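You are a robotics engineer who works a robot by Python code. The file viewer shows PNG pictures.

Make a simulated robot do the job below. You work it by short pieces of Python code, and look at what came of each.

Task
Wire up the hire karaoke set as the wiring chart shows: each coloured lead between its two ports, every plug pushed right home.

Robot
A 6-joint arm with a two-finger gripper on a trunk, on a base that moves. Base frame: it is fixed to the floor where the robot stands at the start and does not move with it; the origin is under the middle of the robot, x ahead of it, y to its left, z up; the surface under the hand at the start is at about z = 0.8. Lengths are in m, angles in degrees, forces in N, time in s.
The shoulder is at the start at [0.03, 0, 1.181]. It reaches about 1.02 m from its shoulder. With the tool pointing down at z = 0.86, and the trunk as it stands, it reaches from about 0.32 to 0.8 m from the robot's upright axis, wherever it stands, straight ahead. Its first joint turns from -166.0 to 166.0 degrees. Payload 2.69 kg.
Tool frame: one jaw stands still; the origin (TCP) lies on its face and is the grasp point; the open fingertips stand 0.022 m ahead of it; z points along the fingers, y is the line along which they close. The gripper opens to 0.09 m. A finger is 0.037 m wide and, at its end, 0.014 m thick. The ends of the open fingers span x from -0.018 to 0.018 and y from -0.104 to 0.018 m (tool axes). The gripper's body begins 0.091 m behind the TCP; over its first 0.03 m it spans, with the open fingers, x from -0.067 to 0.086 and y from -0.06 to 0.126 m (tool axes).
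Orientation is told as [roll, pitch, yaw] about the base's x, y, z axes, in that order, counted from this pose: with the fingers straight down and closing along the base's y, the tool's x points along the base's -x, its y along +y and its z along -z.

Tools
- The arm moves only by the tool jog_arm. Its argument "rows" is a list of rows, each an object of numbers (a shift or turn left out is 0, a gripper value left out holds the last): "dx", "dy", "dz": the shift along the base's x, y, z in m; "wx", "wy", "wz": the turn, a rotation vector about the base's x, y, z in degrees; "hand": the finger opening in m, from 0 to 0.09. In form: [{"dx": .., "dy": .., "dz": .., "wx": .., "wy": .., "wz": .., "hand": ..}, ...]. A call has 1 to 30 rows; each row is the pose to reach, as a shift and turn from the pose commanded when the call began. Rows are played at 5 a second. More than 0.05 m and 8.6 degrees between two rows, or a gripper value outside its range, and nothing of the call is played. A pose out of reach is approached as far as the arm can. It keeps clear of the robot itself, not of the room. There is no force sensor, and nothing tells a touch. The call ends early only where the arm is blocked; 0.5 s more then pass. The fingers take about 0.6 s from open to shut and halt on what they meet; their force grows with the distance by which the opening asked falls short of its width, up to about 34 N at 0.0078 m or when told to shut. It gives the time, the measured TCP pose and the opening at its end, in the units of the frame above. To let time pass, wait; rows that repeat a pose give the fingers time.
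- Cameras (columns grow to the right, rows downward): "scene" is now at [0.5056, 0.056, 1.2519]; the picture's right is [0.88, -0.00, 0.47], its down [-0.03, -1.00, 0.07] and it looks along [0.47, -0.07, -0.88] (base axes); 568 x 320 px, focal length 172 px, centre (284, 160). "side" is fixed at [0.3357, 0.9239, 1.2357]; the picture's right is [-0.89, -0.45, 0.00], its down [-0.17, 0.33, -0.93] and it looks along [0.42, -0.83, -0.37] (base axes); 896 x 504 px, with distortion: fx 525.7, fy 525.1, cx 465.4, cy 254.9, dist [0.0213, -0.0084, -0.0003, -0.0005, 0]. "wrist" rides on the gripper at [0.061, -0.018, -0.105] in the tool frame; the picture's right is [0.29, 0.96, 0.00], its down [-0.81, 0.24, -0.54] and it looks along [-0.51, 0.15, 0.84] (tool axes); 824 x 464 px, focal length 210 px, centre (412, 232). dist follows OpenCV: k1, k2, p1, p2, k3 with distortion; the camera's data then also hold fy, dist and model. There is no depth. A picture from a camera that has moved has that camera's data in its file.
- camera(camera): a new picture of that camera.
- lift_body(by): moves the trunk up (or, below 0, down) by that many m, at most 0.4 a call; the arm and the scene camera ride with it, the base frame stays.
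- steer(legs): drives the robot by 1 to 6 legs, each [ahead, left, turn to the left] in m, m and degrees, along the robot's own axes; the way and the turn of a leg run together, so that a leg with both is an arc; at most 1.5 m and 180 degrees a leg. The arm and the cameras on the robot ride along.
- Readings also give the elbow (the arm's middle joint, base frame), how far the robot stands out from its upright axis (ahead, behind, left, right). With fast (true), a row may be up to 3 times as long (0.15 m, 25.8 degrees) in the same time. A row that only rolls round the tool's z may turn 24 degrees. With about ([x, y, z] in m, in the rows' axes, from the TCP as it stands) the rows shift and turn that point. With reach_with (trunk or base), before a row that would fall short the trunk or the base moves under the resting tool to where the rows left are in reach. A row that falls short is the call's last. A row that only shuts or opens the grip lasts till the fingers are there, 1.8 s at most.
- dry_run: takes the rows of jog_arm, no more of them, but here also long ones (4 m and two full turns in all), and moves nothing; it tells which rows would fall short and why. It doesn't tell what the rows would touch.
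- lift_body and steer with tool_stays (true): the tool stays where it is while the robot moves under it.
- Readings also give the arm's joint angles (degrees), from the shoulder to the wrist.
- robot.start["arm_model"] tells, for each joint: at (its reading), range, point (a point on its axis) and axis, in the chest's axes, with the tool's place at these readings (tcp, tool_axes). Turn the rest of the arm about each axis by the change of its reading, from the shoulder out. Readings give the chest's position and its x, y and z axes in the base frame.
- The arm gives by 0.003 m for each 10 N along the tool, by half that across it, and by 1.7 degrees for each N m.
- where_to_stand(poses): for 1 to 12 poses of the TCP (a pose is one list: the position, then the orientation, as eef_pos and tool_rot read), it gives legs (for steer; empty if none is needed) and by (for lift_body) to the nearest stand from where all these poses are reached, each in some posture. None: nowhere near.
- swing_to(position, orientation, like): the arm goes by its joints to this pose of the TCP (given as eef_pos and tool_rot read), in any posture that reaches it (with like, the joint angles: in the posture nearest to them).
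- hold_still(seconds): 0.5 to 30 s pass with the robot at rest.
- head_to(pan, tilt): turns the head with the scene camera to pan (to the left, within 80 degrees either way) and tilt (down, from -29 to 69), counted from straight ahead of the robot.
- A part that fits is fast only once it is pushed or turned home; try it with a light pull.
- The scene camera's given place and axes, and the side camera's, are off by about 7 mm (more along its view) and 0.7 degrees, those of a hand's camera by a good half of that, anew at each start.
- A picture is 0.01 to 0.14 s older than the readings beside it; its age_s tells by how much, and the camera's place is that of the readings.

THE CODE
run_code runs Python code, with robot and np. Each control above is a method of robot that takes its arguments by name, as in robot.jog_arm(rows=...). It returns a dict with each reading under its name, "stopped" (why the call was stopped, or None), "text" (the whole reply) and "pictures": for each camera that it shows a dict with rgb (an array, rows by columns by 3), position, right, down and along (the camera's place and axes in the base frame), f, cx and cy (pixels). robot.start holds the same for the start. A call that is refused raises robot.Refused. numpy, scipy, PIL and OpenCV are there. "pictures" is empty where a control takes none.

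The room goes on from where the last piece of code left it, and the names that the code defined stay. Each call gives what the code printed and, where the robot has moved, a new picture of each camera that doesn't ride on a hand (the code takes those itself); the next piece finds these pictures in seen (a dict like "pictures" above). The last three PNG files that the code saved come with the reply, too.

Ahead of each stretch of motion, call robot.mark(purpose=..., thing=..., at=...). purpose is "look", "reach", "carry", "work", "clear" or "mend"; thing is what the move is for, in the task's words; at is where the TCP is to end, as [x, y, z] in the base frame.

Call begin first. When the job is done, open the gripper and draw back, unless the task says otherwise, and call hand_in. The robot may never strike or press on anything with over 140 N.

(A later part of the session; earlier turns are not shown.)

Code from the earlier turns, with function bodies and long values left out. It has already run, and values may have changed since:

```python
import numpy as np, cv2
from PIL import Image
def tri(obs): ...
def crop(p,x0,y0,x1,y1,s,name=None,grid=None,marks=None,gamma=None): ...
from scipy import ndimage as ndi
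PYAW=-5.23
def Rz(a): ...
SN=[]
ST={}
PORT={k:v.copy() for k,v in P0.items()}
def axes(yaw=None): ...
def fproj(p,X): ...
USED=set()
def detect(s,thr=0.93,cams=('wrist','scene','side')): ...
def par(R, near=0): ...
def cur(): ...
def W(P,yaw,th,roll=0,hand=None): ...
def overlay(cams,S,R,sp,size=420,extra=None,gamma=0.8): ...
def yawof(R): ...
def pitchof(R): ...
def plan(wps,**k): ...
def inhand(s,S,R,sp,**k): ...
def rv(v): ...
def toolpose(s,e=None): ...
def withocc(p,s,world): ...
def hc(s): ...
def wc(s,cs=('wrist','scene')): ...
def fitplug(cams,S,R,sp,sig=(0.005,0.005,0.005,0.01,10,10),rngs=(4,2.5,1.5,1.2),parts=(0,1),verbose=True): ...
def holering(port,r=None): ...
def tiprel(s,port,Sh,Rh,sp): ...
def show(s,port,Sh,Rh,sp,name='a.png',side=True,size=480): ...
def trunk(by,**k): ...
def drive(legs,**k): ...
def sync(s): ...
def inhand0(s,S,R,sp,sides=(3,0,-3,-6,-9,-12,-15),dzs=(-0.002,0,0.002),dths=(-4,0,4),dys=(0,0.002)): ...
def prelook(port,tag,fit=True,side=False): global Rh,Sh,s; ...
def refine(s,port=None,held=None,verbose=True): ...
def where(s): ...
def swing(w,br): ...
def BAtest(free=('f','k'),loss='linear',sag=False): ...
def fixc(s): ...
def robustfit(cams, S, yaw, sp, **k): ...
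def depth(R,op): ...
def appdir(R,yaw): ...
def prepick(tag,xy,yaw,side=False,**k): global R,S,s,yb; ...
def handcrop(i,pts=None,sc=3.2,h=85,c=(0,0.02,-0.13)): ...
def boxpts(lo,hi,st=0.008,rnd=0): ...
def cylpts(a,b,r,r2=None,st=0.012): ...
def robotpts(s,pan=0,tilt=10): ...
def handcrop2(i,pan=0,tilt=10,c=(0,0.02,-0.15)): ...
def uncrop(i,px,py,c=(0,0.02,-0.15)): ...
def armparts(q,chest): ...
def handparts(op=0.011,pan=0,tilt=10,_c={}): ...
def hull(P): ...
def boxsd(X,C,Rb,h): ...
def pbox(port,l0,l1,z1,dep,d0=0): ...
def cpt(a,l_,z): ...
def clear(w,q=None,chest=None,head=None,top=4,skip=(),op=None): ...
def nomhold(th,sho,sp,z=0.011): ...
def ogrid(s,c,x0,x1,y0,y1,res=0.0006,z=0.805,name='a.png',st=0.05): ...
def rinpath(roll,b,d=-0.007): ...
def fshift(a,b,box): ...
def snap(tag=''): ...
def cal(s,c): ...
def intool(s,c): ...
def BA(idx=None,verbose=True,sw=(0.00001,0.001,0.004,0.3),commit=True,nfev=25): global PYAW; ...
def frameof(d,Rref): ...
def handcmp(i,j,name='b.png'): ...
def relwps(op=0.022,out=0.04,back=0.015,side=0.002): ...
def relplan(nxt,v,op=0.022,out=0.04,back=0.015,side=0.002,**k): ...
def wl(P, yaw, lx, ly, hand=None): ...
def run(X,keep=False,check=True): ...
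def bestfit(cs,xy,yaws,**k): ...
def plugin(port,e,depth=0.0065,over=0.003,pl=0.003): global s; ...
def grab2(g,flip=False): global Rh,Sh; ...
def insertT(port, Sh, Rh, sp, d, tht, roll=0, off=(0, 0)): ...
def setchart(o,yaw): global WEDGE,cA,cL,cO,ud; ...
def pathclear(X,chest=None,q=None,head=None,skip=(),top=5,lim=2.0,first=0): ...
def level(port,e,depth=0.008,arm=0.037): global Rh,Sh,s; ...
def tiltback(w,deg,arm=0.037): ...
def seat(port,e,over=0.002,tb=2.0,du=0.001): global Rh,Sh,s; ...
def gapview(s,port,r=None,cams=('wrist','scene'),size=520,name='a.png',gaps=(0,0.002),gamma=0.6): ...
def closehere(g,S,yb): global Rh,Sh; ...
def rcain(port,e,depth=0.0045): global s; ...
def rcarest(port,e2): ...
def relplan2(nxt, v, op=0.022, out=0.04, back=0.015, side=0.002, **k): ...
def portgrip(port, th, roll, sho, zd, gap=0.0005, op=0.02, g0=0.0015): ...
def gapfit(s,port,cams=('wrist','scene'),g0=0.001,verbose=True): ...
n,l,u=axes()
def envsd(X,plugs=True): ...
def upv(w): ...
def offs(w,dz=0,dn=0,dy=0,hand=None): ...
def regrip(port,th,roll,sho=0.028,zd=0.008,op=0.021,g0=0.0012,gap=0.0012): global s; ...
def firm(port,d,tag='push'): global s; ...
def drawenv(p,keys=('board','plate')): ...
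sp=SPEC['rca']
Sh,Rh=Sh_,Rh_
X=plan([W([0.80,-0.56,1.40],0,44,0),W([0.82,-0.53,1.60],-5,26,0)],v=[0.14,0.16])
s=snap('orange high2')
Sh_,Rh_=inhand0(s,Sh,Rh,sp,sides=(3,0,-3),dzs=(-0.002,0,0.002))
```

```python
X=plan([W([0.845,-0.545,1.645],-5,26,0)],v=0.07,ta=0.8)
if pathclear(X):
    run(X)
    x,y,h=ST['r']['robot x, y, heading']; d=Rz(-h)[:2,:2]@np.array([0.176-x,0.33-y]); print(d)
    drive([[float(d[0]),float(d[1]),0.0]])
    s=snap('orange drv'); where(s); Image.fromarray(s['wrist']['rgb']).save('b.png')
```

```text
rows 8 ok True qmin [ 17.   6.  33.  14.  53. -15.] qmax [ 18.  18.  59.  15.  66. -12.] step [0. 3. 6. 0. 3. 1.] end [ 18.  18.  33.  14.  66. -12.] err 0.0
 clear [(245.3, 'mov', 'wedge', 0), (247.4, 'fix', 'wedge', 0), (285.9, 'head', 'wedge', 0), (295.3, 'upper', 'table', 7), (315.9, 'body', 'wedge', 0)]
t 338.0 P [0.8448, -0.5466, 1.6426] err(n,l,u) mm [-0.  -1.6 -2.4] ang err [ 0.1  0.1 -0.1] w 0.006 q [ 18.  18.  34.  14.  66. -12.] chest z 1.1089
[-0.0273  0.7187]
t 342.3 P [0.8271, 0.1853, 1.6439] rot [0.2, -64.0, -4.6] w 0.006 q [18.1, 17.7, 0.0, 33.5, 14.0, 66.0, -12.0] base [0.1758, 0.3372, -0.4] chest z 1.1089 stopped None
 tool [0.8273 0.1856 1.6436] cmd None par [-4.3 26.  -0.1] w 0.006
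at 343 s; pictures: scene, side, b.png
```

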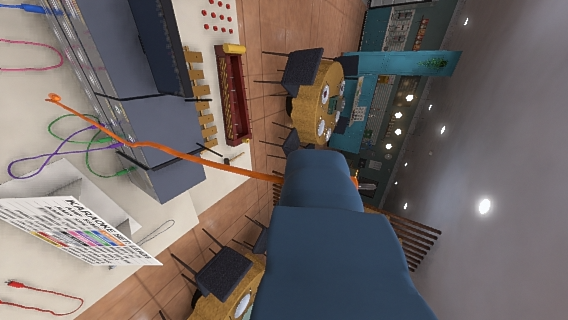

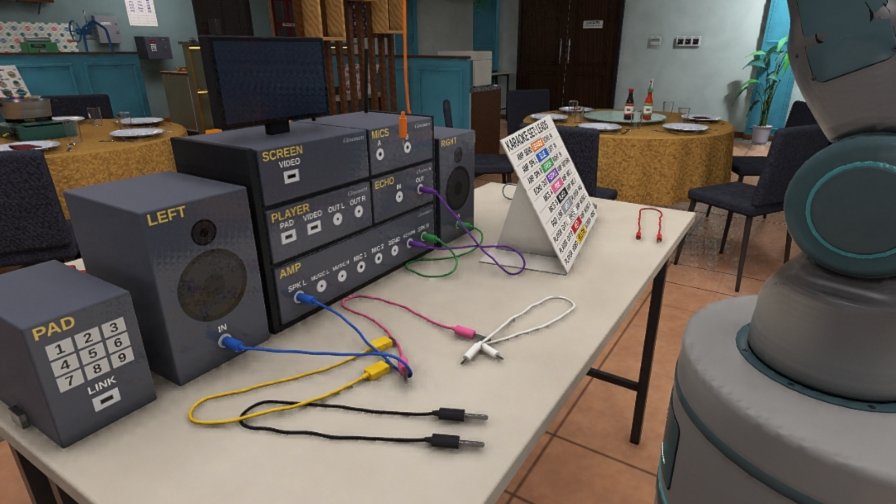

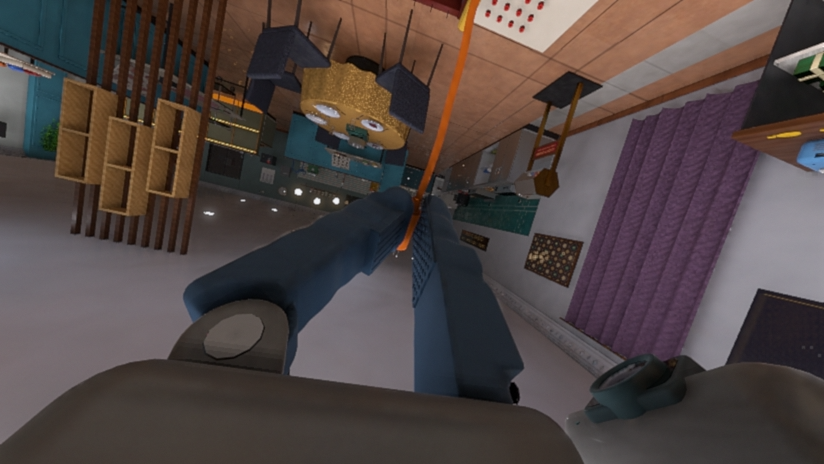

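```python
trunk(-0.12)
def colmask(rgb,col):
    h=cv2.cvtColor(rgb,cv2.COLOR_RGB2HSV).astype(int); H,S_,V=h[...,0],h[...,1],h[...,2]
    if col=='orange': return (H>=6)&(H<=16)&(S_>170)&(V>110)
    if col=='red': return ((H<=4)|(H>=175))&(S_>150)&(V>70)
def hang(s,col,L=0.55):
    P_,R_=toolpose(s); g=P_+[-0.02,0,-L]; ob=[]
    for c in('side','scene'):
        p=cal(s,c); m=colmask(p['rgb'],col); uv=fproj(p,g[None])[0]; ys,xs=np.nonzero(ndi.binary_opening(m,np.ones((4,4) if c=='side' else (3,3)))); d=np.hypot(xs-uv[0],ys-uv[1]); k=d<(60 if c=='side' else 30)
        if not k.any(): return None
        ob.append((p,np.array([xs[k].mean(),ys[k].mean()])))
    X,r_=tri(ob); return X,r_
for i in range(6):
    s=snap('orange hang'); h_=hang(s,'orange'); print(s['r']['clock'],None if h_ is None else ((h_[0]-toolpose(s)[0]).round(3),h_[1]))
    if i<5: SN.pop()
where(s); Image.fromarray(np.hstack([crop(s['scene'],0,30,160,170,5),crop(s['side'],330,100,490,240,5)])).save('a.png')
```

```text
t 347.8 P [0.8272, 0.1857, 1.5243] rot [0.2, -64.0, -4.6] w 0.006 q [18.1, 17.8, 0.0, 33.3, 14.0, 66.2, -11.9] base [0.1758, 0.337, -0.4] chest z 0.9894 stopped None
347.8 (array([ 0.005,  0.002, -0.531]), [array([-0.7, -0. ]), array([-0.5,  0.5])])
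347.8 (array([-0.019,  0.012, -0.526]), [array([ 6.1, -0.2]), array([ 4.5, -4.4])])
347.8 (array([-0.018, -0.002, -0.533]), [array([-1.8,  0. ]), array([-1.3,  1.2])])
347.8 (array([-0.01 ,  0.003, -0.531]), [array([ 0.3, -0. ]), array([ 0.2, -0.2])])
347.8 (array([-0.01 ,  0.003, -0.531]), [array([ 0.3, -0. ]), array([ 0.2, -0.2])])
347.8 (array([-0.01 ,  0.003, -0.531]), [array([ 0.3, -0. ]), array([ 0.2, -0.2])])
 tool [0.8274 0.1858 1.5236] cmd None par [-4.3 26.  -0.1] w 0.006
at 351 s; pictures: scene, side, a.png
```

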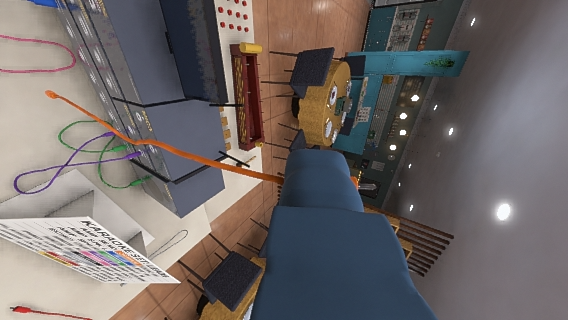

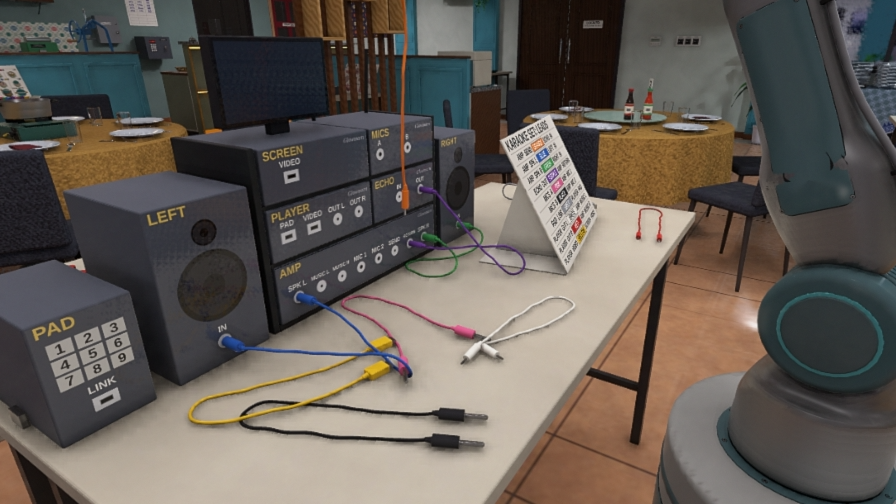

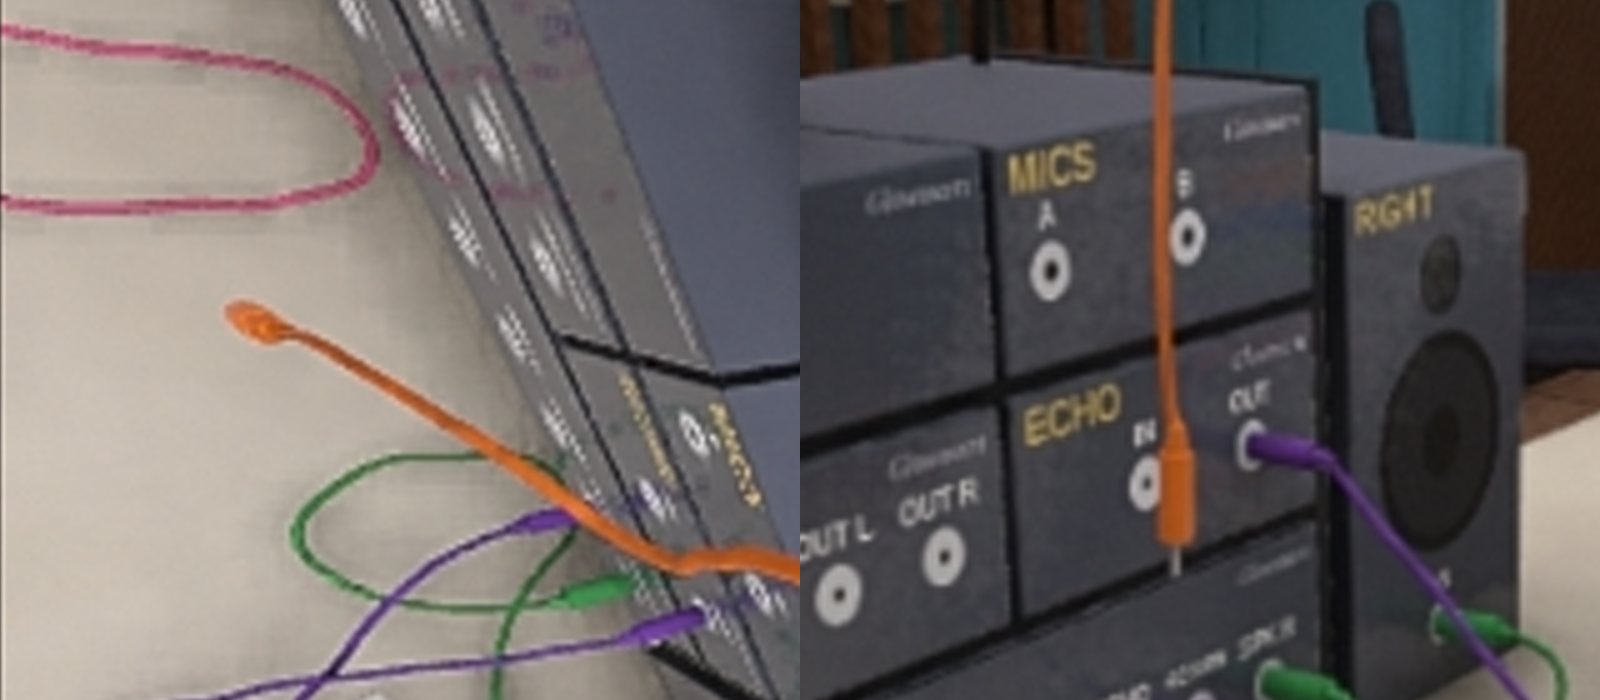

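```python
X=plan([W([0.83,0.168,1.385],-5,45,0),W([0.77,0.168,1.30],-5,56,0),W([0.63,0.16,1.13],-5,72,0),W([0.66,0.125,1.02],-5,78,4),W([0.75,0.11,0.92],-5,78,8)],v=[0.16,0.15,0.18,0.16,0.16])
if pathclear(X):
    run(X); s=snap('orange laid'); detect(s,0.94); refine(s); where(s); Image.fromarray(s['wrist']['rgb']).save('b.png')
    Sh_,Rh_=inhand0(s,Sh,Rh,sp,sides=(3,0,-3),dzs=(-0.002,0,0.002)); Image.fromarray(overlay(hc(s),Sh_,Rh_,sp,420)).save('c.png')
```

```text
rows 25 ok True qmin [ 18.  -2.  33.  -7.  40. -23.] qmax [ 25.  25. 108.  14.  69. -12.] step [1. 4. 6. 2. 3. 2.] end [ 21.  25. 101.  -7.  40. -12.] err 0.0
 clear [(92.7, 'body', 'board', 23), (94.3, 'fix', 'table', 24), (98.8, 'mov', 'board', 22), (107.4, 'mov', 'table', 24), (110.8, 'mov', 'EOUT', 24)]
t 356.3 P [0.7505, 0.1099, 0.9186] err(n,l,u) mm [ 0.5 -0.1 -1.4] ang err [ 0.  -0.  -0.2] w 0.006 q [ 21.  25. 101.  -6.  40. -13.] chest z 0.9893
 rings wMUSL:40/0.11 wSEND:40/0.05 wPVID:16/0.25 wEIN:40/0.04 sMIC2:38/0.16 sSEND:40/0.11 e [ 0.1  0.2 -0.3] [ 0.04  0.05 -0.01] dport [0. 0. 0.]
 tool [0.7503 0.1099 0.919 ] cmd None par [-5.  78.   7.8] w 0.006
 scores [13.2, 13.1, 13.0]
 fit n [(37, 10), (0, 10)] med res 0.11 sig [0.17 0.12 0.2 ] [0.  0.8 0.6]
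 in hand S [-25.3  -6.5  16.9] theta 84.8 side -3.3 tip [-38.7  -7.2  18.1]
at 356 s; pictures: scene, side, b.png, c.png
```

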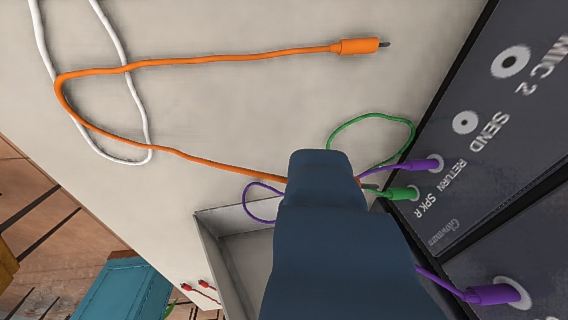

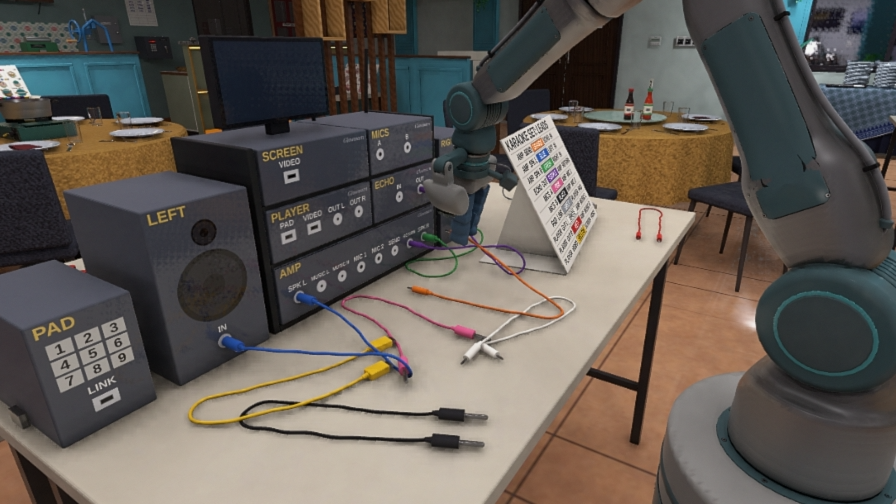

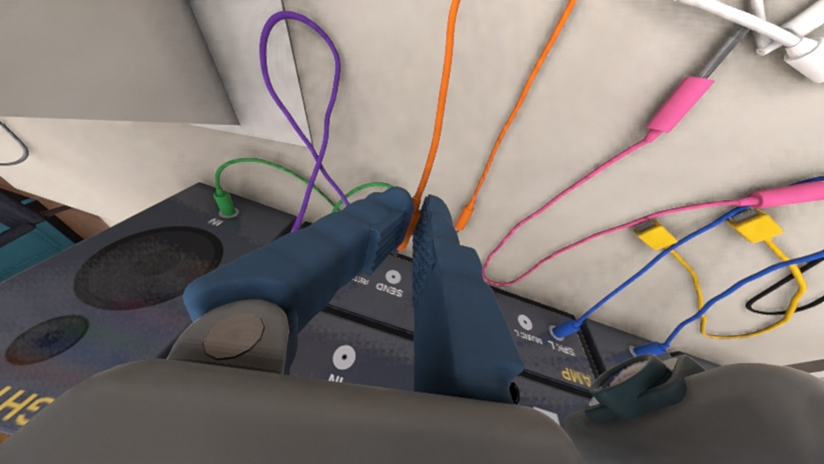

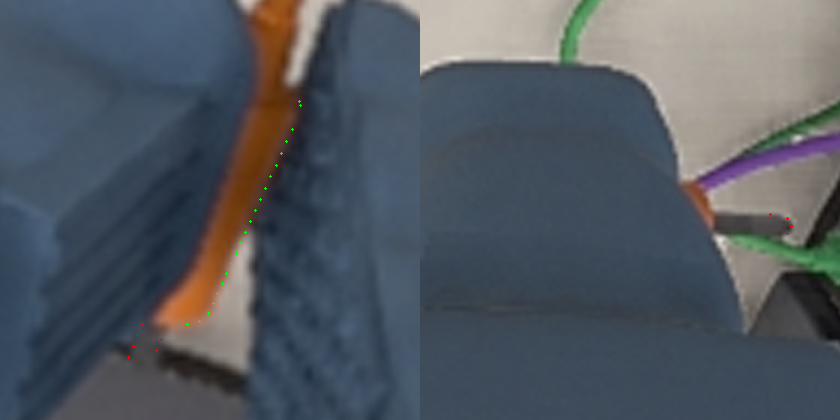

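```python
Sh,Rh=Sh_,Rh_; sync(s)
for roll in (0,6,12):
    w=insertT('SEND',Sh,Rh,sp,0.0134,76,roll); print(roll,w.round(3),clear(w,op=0.008))
w=insertT('SEND',Sh,Rh,sp,-0.005,77,10); w0=w.copy(); w0[:3]+=-n*0.03+[0,0,0.008]
X=plan([w0,w],v=[0.16,0.08])
if pathclear(X):
    run(X); e=prelook('SEND','SEND pre'); Image.fromarray(s['wrist']['rgb']).save('b.png')
```

```text
0 [ 0.881  0.105  0.856 -2.21  76.014  0.497    nan] [(6.3, 'teal', 'stack'), (7.1, 'fix', 'stack'), (9.0, 'mov', 'stack'), (15.7, 'mov', 'RET')]
6 [ 0.881  0.105  0.856 -2.189 76.353  6.488    nan] [(6.3, 'teal', 'stack'), (7.1, 'fix', 'stack'), (9.0, 'mov', 'stack'), (16.5, 'mov', 'RET')]
12 [ 0.881  0.106  0.855 -2.132 76.701 12.478    nan] [(6.3, 'teal', 'stack'), (7.1, 'fix', 'stack'), (9.0, 'mov', 'stack'), (17.1, 'mov', 'RET')]
rows 8 ok True qmin [ 17.  25.  81. -10.  39. -13.] qmax [ 21.  43. 101.  -6.  42.  -9.] step [1. 4. 4. 1. 1. 1.] end [ 17.  43.  81. -10.  42.  -9.] err 0.0
 clear [(19.3, 'mov', 'RET', 7), (22.7, 'teal', 'stack', 7), (25.7, 'fix', 'stack', 7), (27.3, 'mov', 'stack', 7), (29.8, 'fix', 'table', 7)]
t 358.4 P [0.863, 0.108, 0.8563] err(n,l,u) mm [0.4 0.2 0.3] ang err [0.  0.  0.1] w 0.006 q [ 17.  42.  82. -10.  41.  -9.] chest z 0.9875
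 rings wMUSL:33/0.12 wMUSR:40/0.12 wMIC1:24/0.08 wSEND:10/0.09 sMIC2:38/0.12 sSEND:27/0.12 e [-0.   0.3 -0.6] [ 0.01  0.   -0.02] dport [-0.08 -0.07  0.03]
 tip rel. port (in,left,up) mm [-5.37  0.26 -0.43] axis yaw,pitch,roll [  1.4   7.6 -30.3]
 fit n [(37, 11), (0, 10)] med res 0.12 sig [0.16 0.11 0.19] [0.  0.7 0.4]
 in hand S [-25.1  -6.3  16.1] theta 83.2 side -2.1 tip [-38.4  -6.8  17.7]
 tip rel. port (in,left,up) mm [-5.71  0.74 -0.23] axis yaw,pitch,roll [  2.3   5.9 -30.5]
at 358 s; pictures: scene, side, a.png, b.png
```

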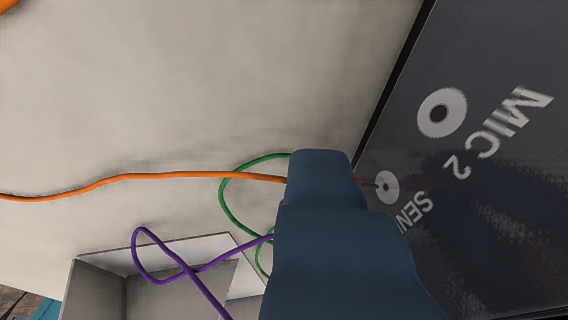

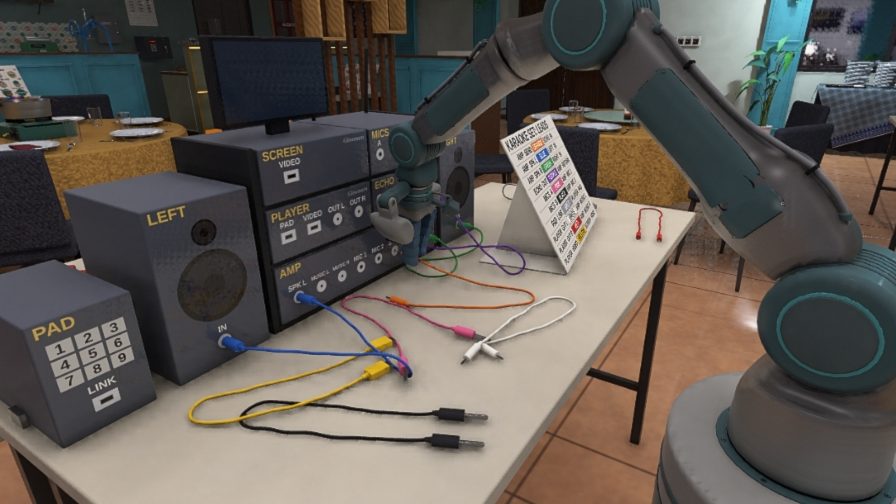

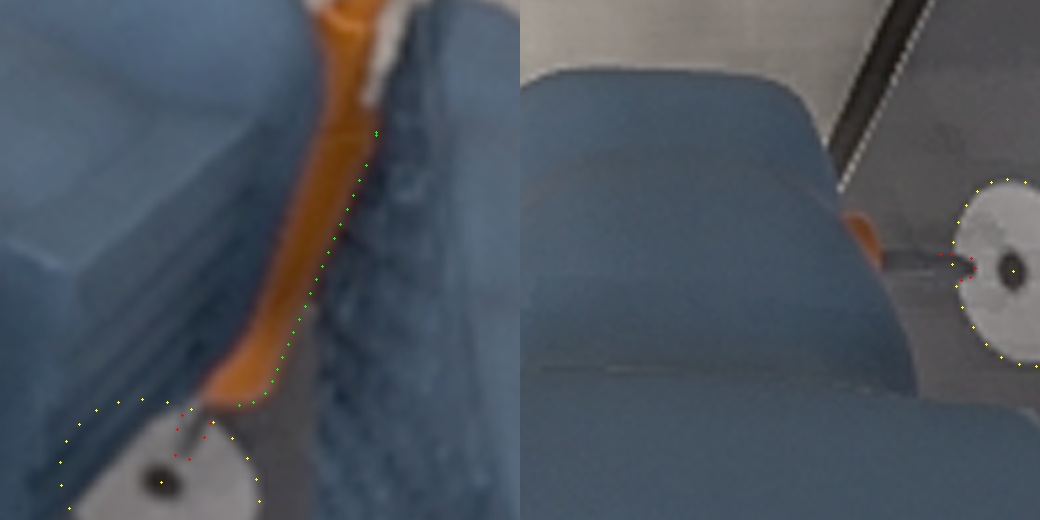

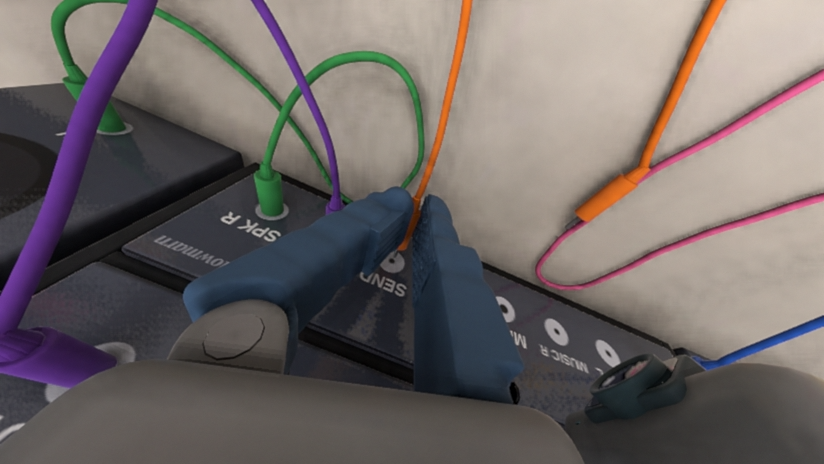

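```python
def rcarest(port,e2,over=0.003):
    e3=level(port,e2)
    if e3[0]<0.0045: print('LEVEL?'); show(s,port,Sh,Rh,sp,side=False,size=420,name='a.png'); return None,e3
    e4=seat(port,e3,over=over,tb=1.0,du=0.0005); lag=(ST['cmd'][0]-toolpose(s)[0])@axes()[0]; gapview(s,port,name='a.png',size=420); gapfit(s,port,g0=0.0005)
    return lag,e4
e=(e+np.array([-0.00537,0.00026,-0.00043]))/2
res=rcain('SEND',e); print(res)
```

```text
t 359.5 P [0.8703, 0.1074, 0.8552] err(n,l,u) mm [-2.7  0.6 -1.5] ang err [0.  0.1 0. ] w 0.0058 q [ 17.  43.  80. -10.  42.  -9.] chest z 0.9875
 tip rel. port (in,left,up) mm [ 1.67  0.51 -0.78] axis yaw,pitch,roll [  2.3   5.8 -30.5]
 in hand S [-25.1  -6.1  15.9] theta 84.1 side -1.6 tip [-38.4  -6.5  17.2]
 slip mm 0.1
t 361.0 P [0.8772, 0.1064, 0.8601] err(n,l,u) mm [-2.1 -0.7 -1.1] ang err [-0.1 -0.3 -0.2] w 0.0001 q [ 16.  44.  78. -10.  44. -10.] chest z 0.9875
 fit n [(0, 0), (0, 0)] med res -1.00 sig [2.  1.  1.5] [0. 4. 3.]
 in hand S [-24.6  -6.8  18.7] theta 76.8 side -3.2 tip [-37.7  -7.5  21.8]
 tip rel. port (in,left,up) mm [11.1  -0.02  1.3 ] axis yaw,pitch,roll [ -0.   -0.  -30.5]
t 362.1 P [0.8856, 0.106, 0.8617] err(n,l,u) mm [ 1.2 -0.3  0.1] ang err [-0.3 -0.1  0.2] w 0.0001 q [ 16.  44.  78. -10.  43.  -9.] chest z 0.9875
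 fit n [(0, 0), (0, 0)] med res -1.00 sig [2.  1.  1.5] [0. 2. 2.]
 in hand S [-24.6  -6.7  19.1] theta 75.9 side -3.0 tip [-37.5  -7.4  22.3]
 tip rel. port (in,left,up) mm [17.64  0.02  1.36] axis yaw,pitch,roll [ -0.1  -0.  -30.8]
 pressing by mm -0.7 [(2.3, 'teal', 'stack'), (2.8, 'fix', 'stack'), (4.8, 'mov', 'stack')]
 gap SEND {'wrist': 0.5, 'scene': 0.5}
(np.float64(-0.0006782194165459303), array([0.0176, 0.    , 0.0014]))
at 362 s; pictures: scene, side, c.png, a.png
```

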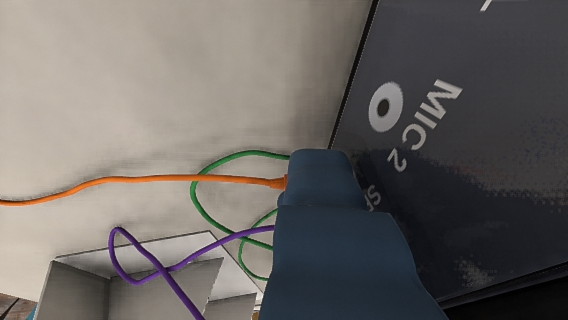

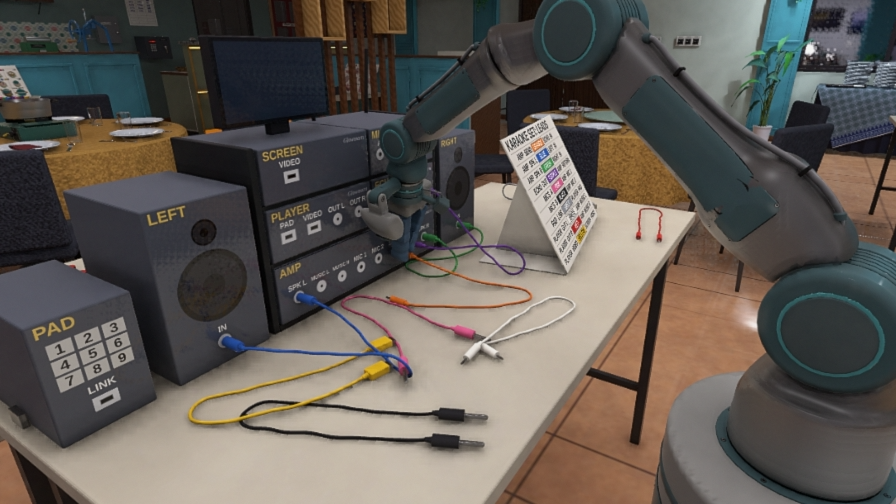

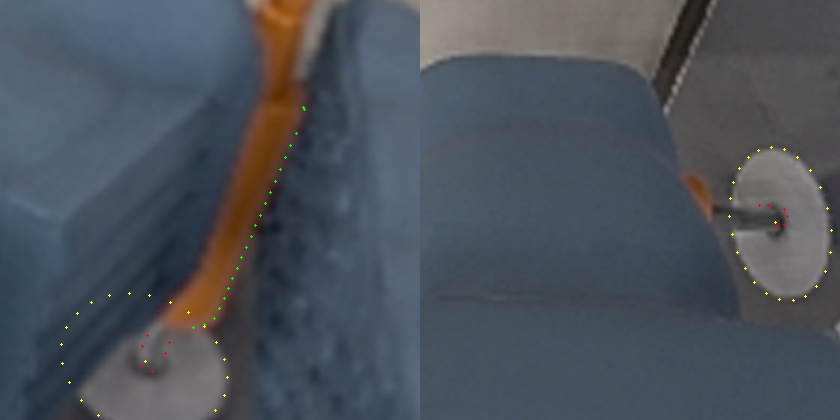

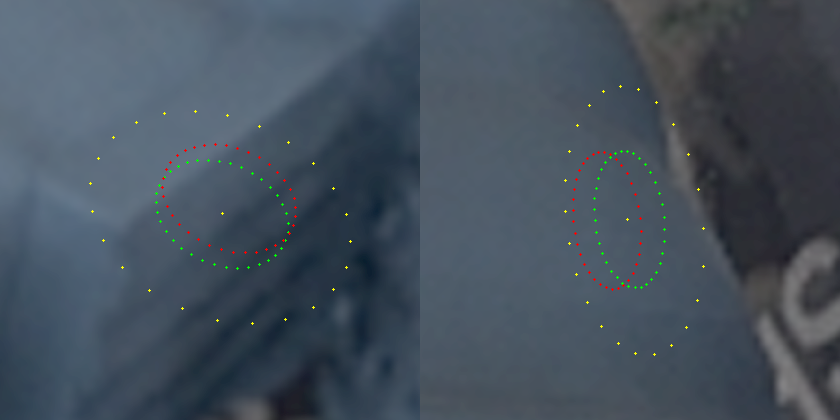

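```python
Image.fromarray(np.vstack([np.hstack([crop(SN[k]['scene'],250,140,410,220,4,gamma=0.7),crop(SN[k]['wrist'],360,160,440,240,4,gamma=0.7),crop(SN[k]['side'],385,235,445,275,8,gamma=0.7)]) for k in(-3,-2,-1)])).save('a.png')
where(s)
```

```text
tool [0.8851 0.1065 0.8608] cmd [0.8844 0.1064 0.8616] par [-2.4 76.4 10.8] w 0.0001
at 362 s; pictures: a.png
```

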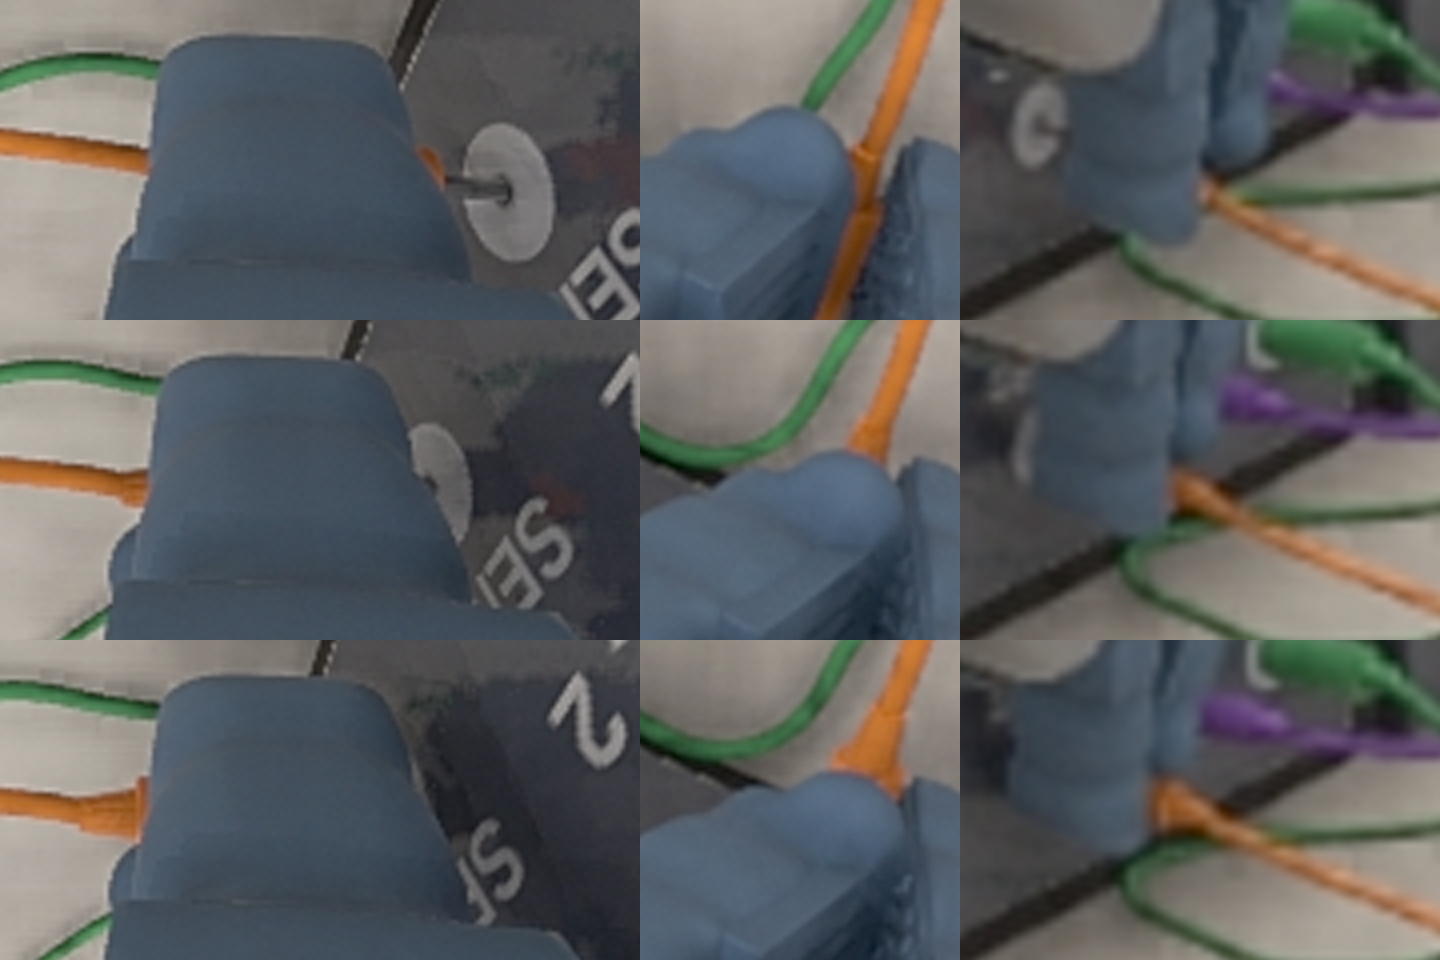

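```python
def rel(X,port): 
    n,l,u=axes(); d=X-PORT[port]; return (np.array([d@n,d@l,d@u])*1000).round(1)
for nm,ob in(('rear',[('wrist',(416.8,192.3)),('scene',(284.2,182))]),('boot',[('wrist',(422.8,177.5)),('scene',(269.5,182.8))]),('boot3',[('wrist',(422.8,177.5)),('scene',(269.5,182.8)),('side',(416,257))])):
    X,r_=tri([(cal(s,c),np.array(uv)) for c,uv in ob]); print(nm,rel(X,'SEND'),r_)
ims=[]
for dep in (0.003,):
    Sx=PORT['SEND']-n*(0.0134-dep); 
    for c,box in(('scene',(255,165,305,200)),('wrist',(395,170,445,205))):
        p=cal(s,c); im=crop(p,*box,14,gamma=0.7); an=np.linspace(0,6.28,30)
        for dd,col in((0.031,(0,255,0)),(0.036,(255,0,0))):
            for q in fproj(p,Sx-n*dd+0.0056*(np.cos(an)[:,None]*l+np.sin(an)[:,None]*u)): cv2.circle(im,(int((q[0]-box[0]+0.5)*14),int((q[1]-box[1]+0.5)*14)),1,col,-1)
        ims.append(im)
Image.fromarray(np.hstack(ims)).save('a.png')
```

```text
rear [-39.8  -2.3  -3.7] [array([ 0.8, -0.9]), array([0.9, 0.6])]
boot [-49.6  -2.8  -4.5] [array([ 0., -0.]), array([0., 0.])]
boot3 [-50.1  -3.5  -5.3] [array([-0.5, -1.7]), array([-0.8, -0.1]), array([-0.7, -0.2])]
at 362 s; pictures: a.png
```

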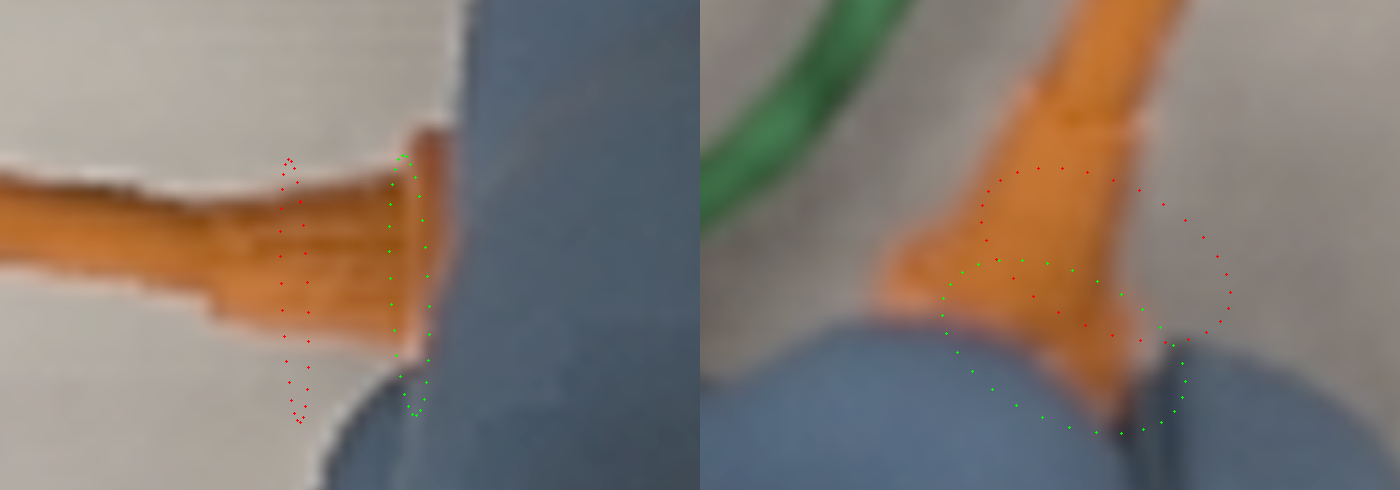

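```python
robot.mark(purpose='mend',thing='orange plug in AMP SEND',at=[0.872,0.104,0.847])
sync(s); c=cur()[0]
w1=offs(c,0.004,-0.002,0,0.0015); w2=offs(c,0.005,-0.008,0,0.012); w3=offs(c,0.005,-0.015,-0.001,0.021)
X=np.array([w1,w2,w3,w3]); X[:,3]=np.linspace(c[3],PYAW+2,5)[1:]
run(X); s=snap('SEND stuck'); refine(s); where(s)
S_,R_=fitplug(wc(s),PORT['SEND']+n*(-0.0088)+[0,-0.0007,-0.0011],Rz(PYAW+3)@rv([0,-np.radians(5),0]),sp,sig=(0.003,0.002,0.002,0.01,5,5))
print(rel(S_,'SEND'),rel(S_+R_[:,0]*0.0134,'SEND'),yawof(R_)-PYAW,pitchof(R_))
Image.fromarray(overlay(wc(s),S_,R_,sp,460,extra=holering('SEND'))).save('a.png')
```

```text
t 364.0 P [0.8692, 0.1093, 0.867] err(n,l,u) mm [-1.1  1.4  1.1] ang err [-0.   0.1 -0.1] w 0.021 q [ 16.  42.  81. -10.  42.  -8.] chest z 0.9875
 rings wMUSL:40/0.11 wMUSR:40/0.09 wMIC1:40/0.08 wSEND:15/0.25 sMIC2:40/0.14 sSEND:14/0.09 e [ 0.3 -0.7 -0.6] [-0.01  0.01 -0.05] dport [0. 0. 0.]
 tool [0.8687 0.1082 0.8667] cmd None par [-3.3 76.5 10.7] w 0.021
 fit n [(62, 6), (0, 4)] med res 0.19 sig [0.49 0.13 0.59] [0.  0.7 0.3]
[-13.   -0.9   2.1] [0.3 0.1 1.2] 4.076247659097961 -3.866289873164113
at 364 s; pictures: scene, side, a.png
```

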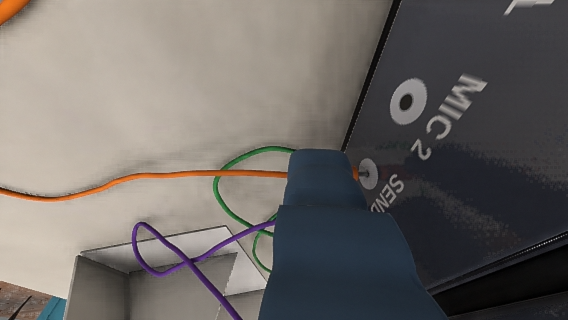

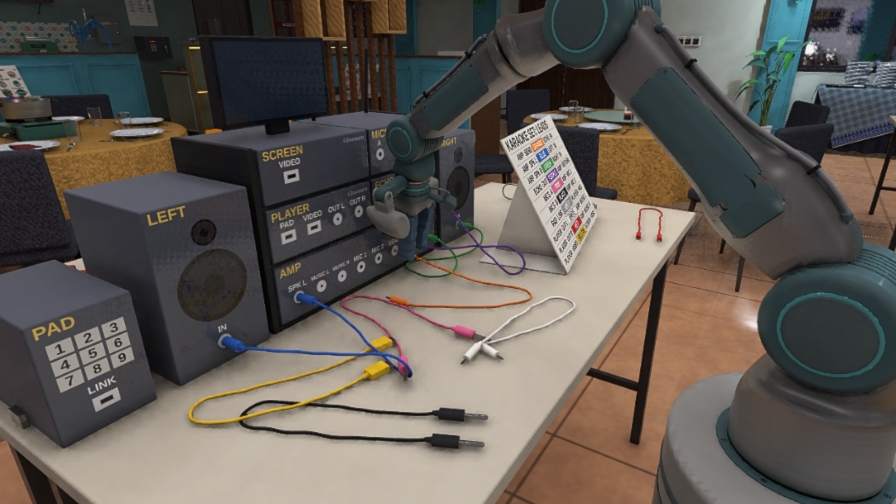

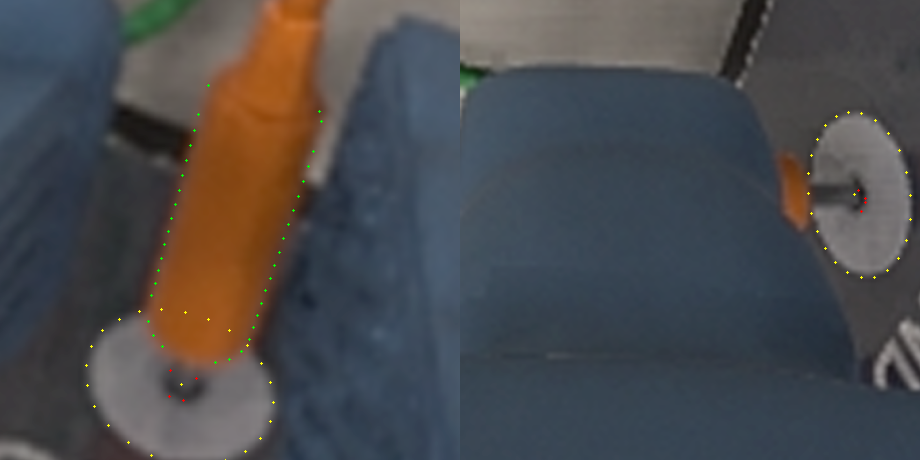

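```python
sync(s); c=cur()[0]
Gd=portgrip('SEND',76,10,0.026,0.005,gap=0.002,op=0.021,g0=0.0088); Gd[:3]+=l*(-0.0013)+u*(-0.0025); Gd[3]+=2
Gl=portgrip('SEND',76,10,0.026,0.005,gap=0.0,op=0.0098,g0=0.0088); Gl[:3]+=l*(-0.0013)+u*(-0.0025); Gl[3]+=2
Ga=portgrip('SEND',76,10,0.026,0.005,gap=-0.0003,op=0.0098,g0=0.0080); Gc=Ga.copy(); Gc[6]=0.003
X=plan([Gd],v=0.06,ta=0.3); X=np.vstack([X,[Gd*0.5+Gl*0.5,Gl,Gl,Gl*0.5+Ga*0.5,Ga,Gc,Gc]]); X[-7,6]=0.0135
if pathclear(X):
    run(X,keep=True); s=snap('SEND regrip'); refine(s); where(s)
    P_,R_=toolpose(s); Sh=R_.T@(PORT['SEND']-n*0.0085-P_); Rh=R_.T@Rz(PYAW)
    Sh,Rh=inhand(s,Sh,Rh,sp,rngs=(2.5,2,1.5,1.2),sig=(0.002,0.001,0.0015,0.01,3,3)); e=tiprel(s,'SEND',Sh,Rh,sp); show(s,'SEND',Sh,Rh,sp,side=False,size=460)
```

```text
rows 10 ok True qmin [ 16.  42.  80. -10.  40.  -8.] qmax [ 17.  44.  81. -10.  42.  -6.] step [0. 1. 0. 0. 1. 1.] end [ 16.  44.  80. -10.  41.  -6.] err 0.0
 clear [(6.0, 'mov', 'RET', 2), (13.2, 'fix', 'stack', 7), (13.8, 'teal', 'stack', 7), (16.0, 'mov', 'stack', 2), (22.6, 'fix', 'table', 2)]
t 366.6 P [0.8751, 0.1063, 0.8504] err(n,l,u) mm [ 0.8  0.2 -1.6] ang err [-0.   0.3 -0.2] w 0.0106 q [ 17.  44.  80. -10.  41.  -6.] chest z 0.9875
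 rings wMUSL:25/0.11 wMUSR:40/0.09 wMIC1:40/0.07 sMIC2:38/0.20 e [-0.2  0.1 -0.2] [-0.02  0.01 -0.02] dport [0. 0. 0.]
 tool [0.8745 0.1064 0.8509] cmd [0.8743 0.1061 0.852 ] par [-5.5 76.2  9.8] w 0.0106
 fit n [(59, 4), (0, 0)] med res 0.15 sig [0.67 0.09 0.58] [0.  0.7 0.3]
 in hand S [-21.   -5.3   6.2] theta 71.0 side 2.0 tip [-33.7  -4.8  10.6]
 tip rel. port (in,left,up) mm [0.15 1.18 1.36] axis yaw,pitch,roll [ 1.1 -5.5  0.1]
at 367 s; pictures: scene, side, a.png
```

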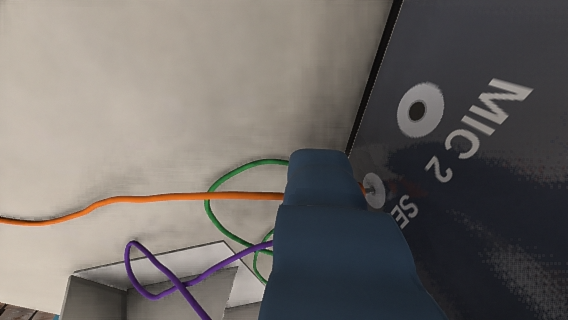

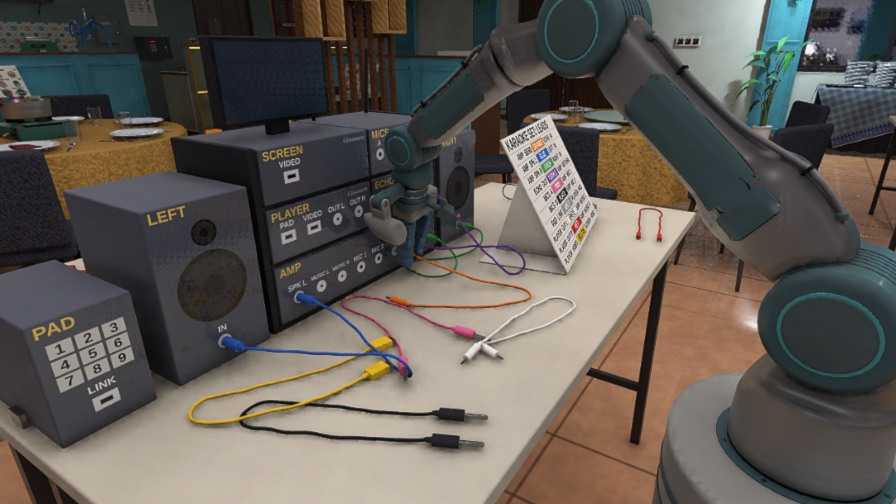

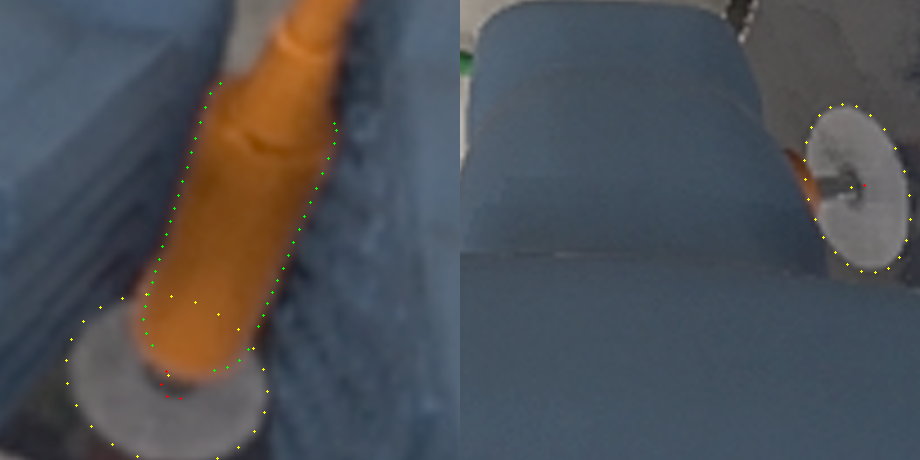

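```python
robot.mark(purpose='work',thing='push orange plug home in AMP SEND',at=[float(v) for v in cur()[0][:3]+n*0.0085])
mv,lag=firm('SEND',0.009)
if mv>0.0035:
    mv,lag=firm('SEND',0.0065-lag+max(0.0085-mv,0),'push2'); print(clear(np.r_[toolpose(s)[0],par(toolpose(s)[1]),0.0106],top=3))
```

```text
t 367.7 P [0.8805, 0.1058, 0.8504] err(n,l,u) mm [-2.8  0.2 -1.6] ang err [-0.1  0.6 -0.3] w 0.0106 q [ 16.  45.  78. -10.  42.  -6.] chest z 0.9894
 gap SEND {'wrist': 1.88, 'scene': 0.5}
 moved mm 5.98 lag 2.9
t 368.3 P [0.8833, 0.1046, 0.8511] err(n,l,u) mm [-6.  -0.7 -0.9] ang err [-0.1  0.7 -0.3] w 0.0106 q [ 16.  45.  77. -10.  43.  -6.] chest z 0.9886
 gap SEND {'wrist': -0.55, 'scene': 0.5}
 moved mm 2.72 lag 6.3
[(3.7, 'teal', 'stack'), (4.6, 'fix', 'stack'), (8.0, 'mov', 'stack')]
at 368 s; pictures: scene, side, a.png
```

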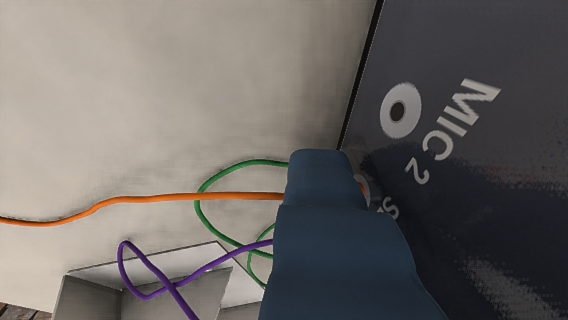

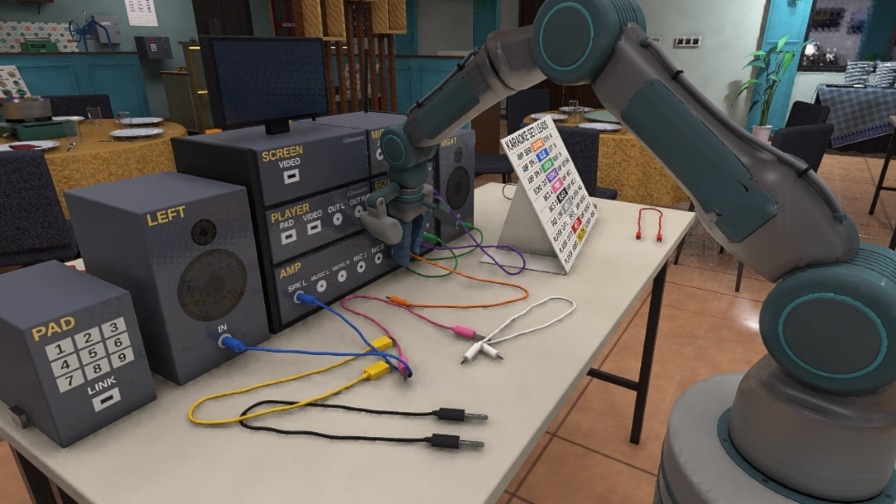

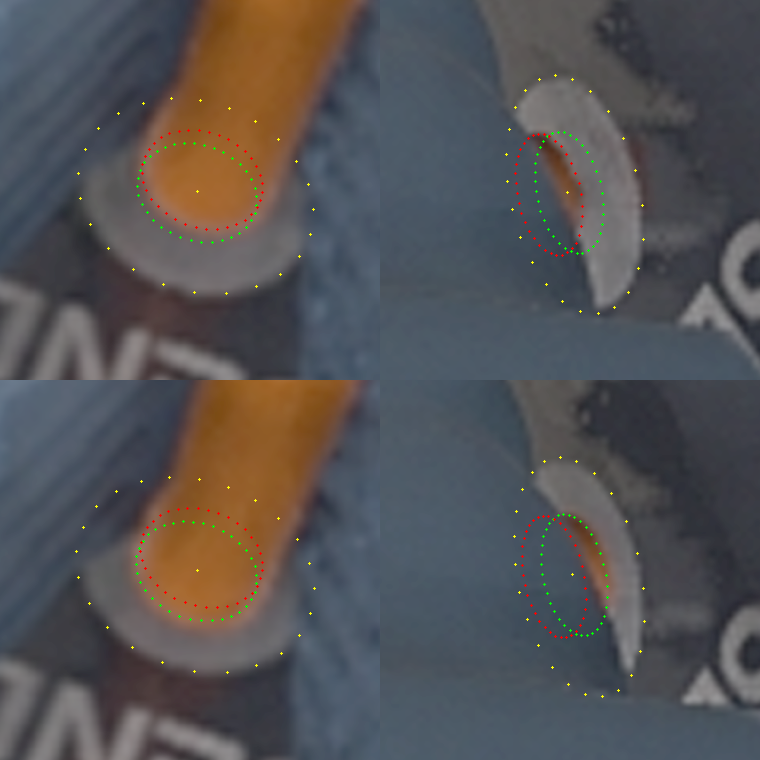

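```python
mv,lag=firm('SEND',-lag-0.002,'pull'); USED.add('SEND')
a=ogrid(s,'side',0.6,0.93,0.05,0.38,res=0.0005,name=None); b=ogrid(s,'wrist',0.6,0.93,0.05,0.38,res=0.0005,name=None); Image.fromarray(np.hstack([a,b])).save('b.png')
S,R=bestfit([withocc(cal(s,'wrist'),s,True),cal(s,'side')],(0.83,0.215),(0,10,20,-10),ds=(0,0.005,-0.005)); Image.fromarray(overlay([cal(s,'wrist'),cal(s,'side')],S,R,sp)).save('c.png')
```

```text
t 369.1 P [0.8832, 0.1044, 0.8509] err(n,l,u) mm [ 2.2 -0.9 -1.1] ang err [-0.   0.3 -0.2] w 0.0106 q [ 16.  44.  78. -10.  42.  -6.] chest z 0.9895
 gap SEND {'wrist': -0.44, 'scene': 0.5}
 moved mm -0.02 lag -2.0
 plug [0.8367 0.2149 0.8065] yaw -6.1 pitch -1.1 [15.3, 14.3, 13.4, 12.2, 12.0]
at 369 s; pictures: scene, side, a.png, b.png, c.png
```

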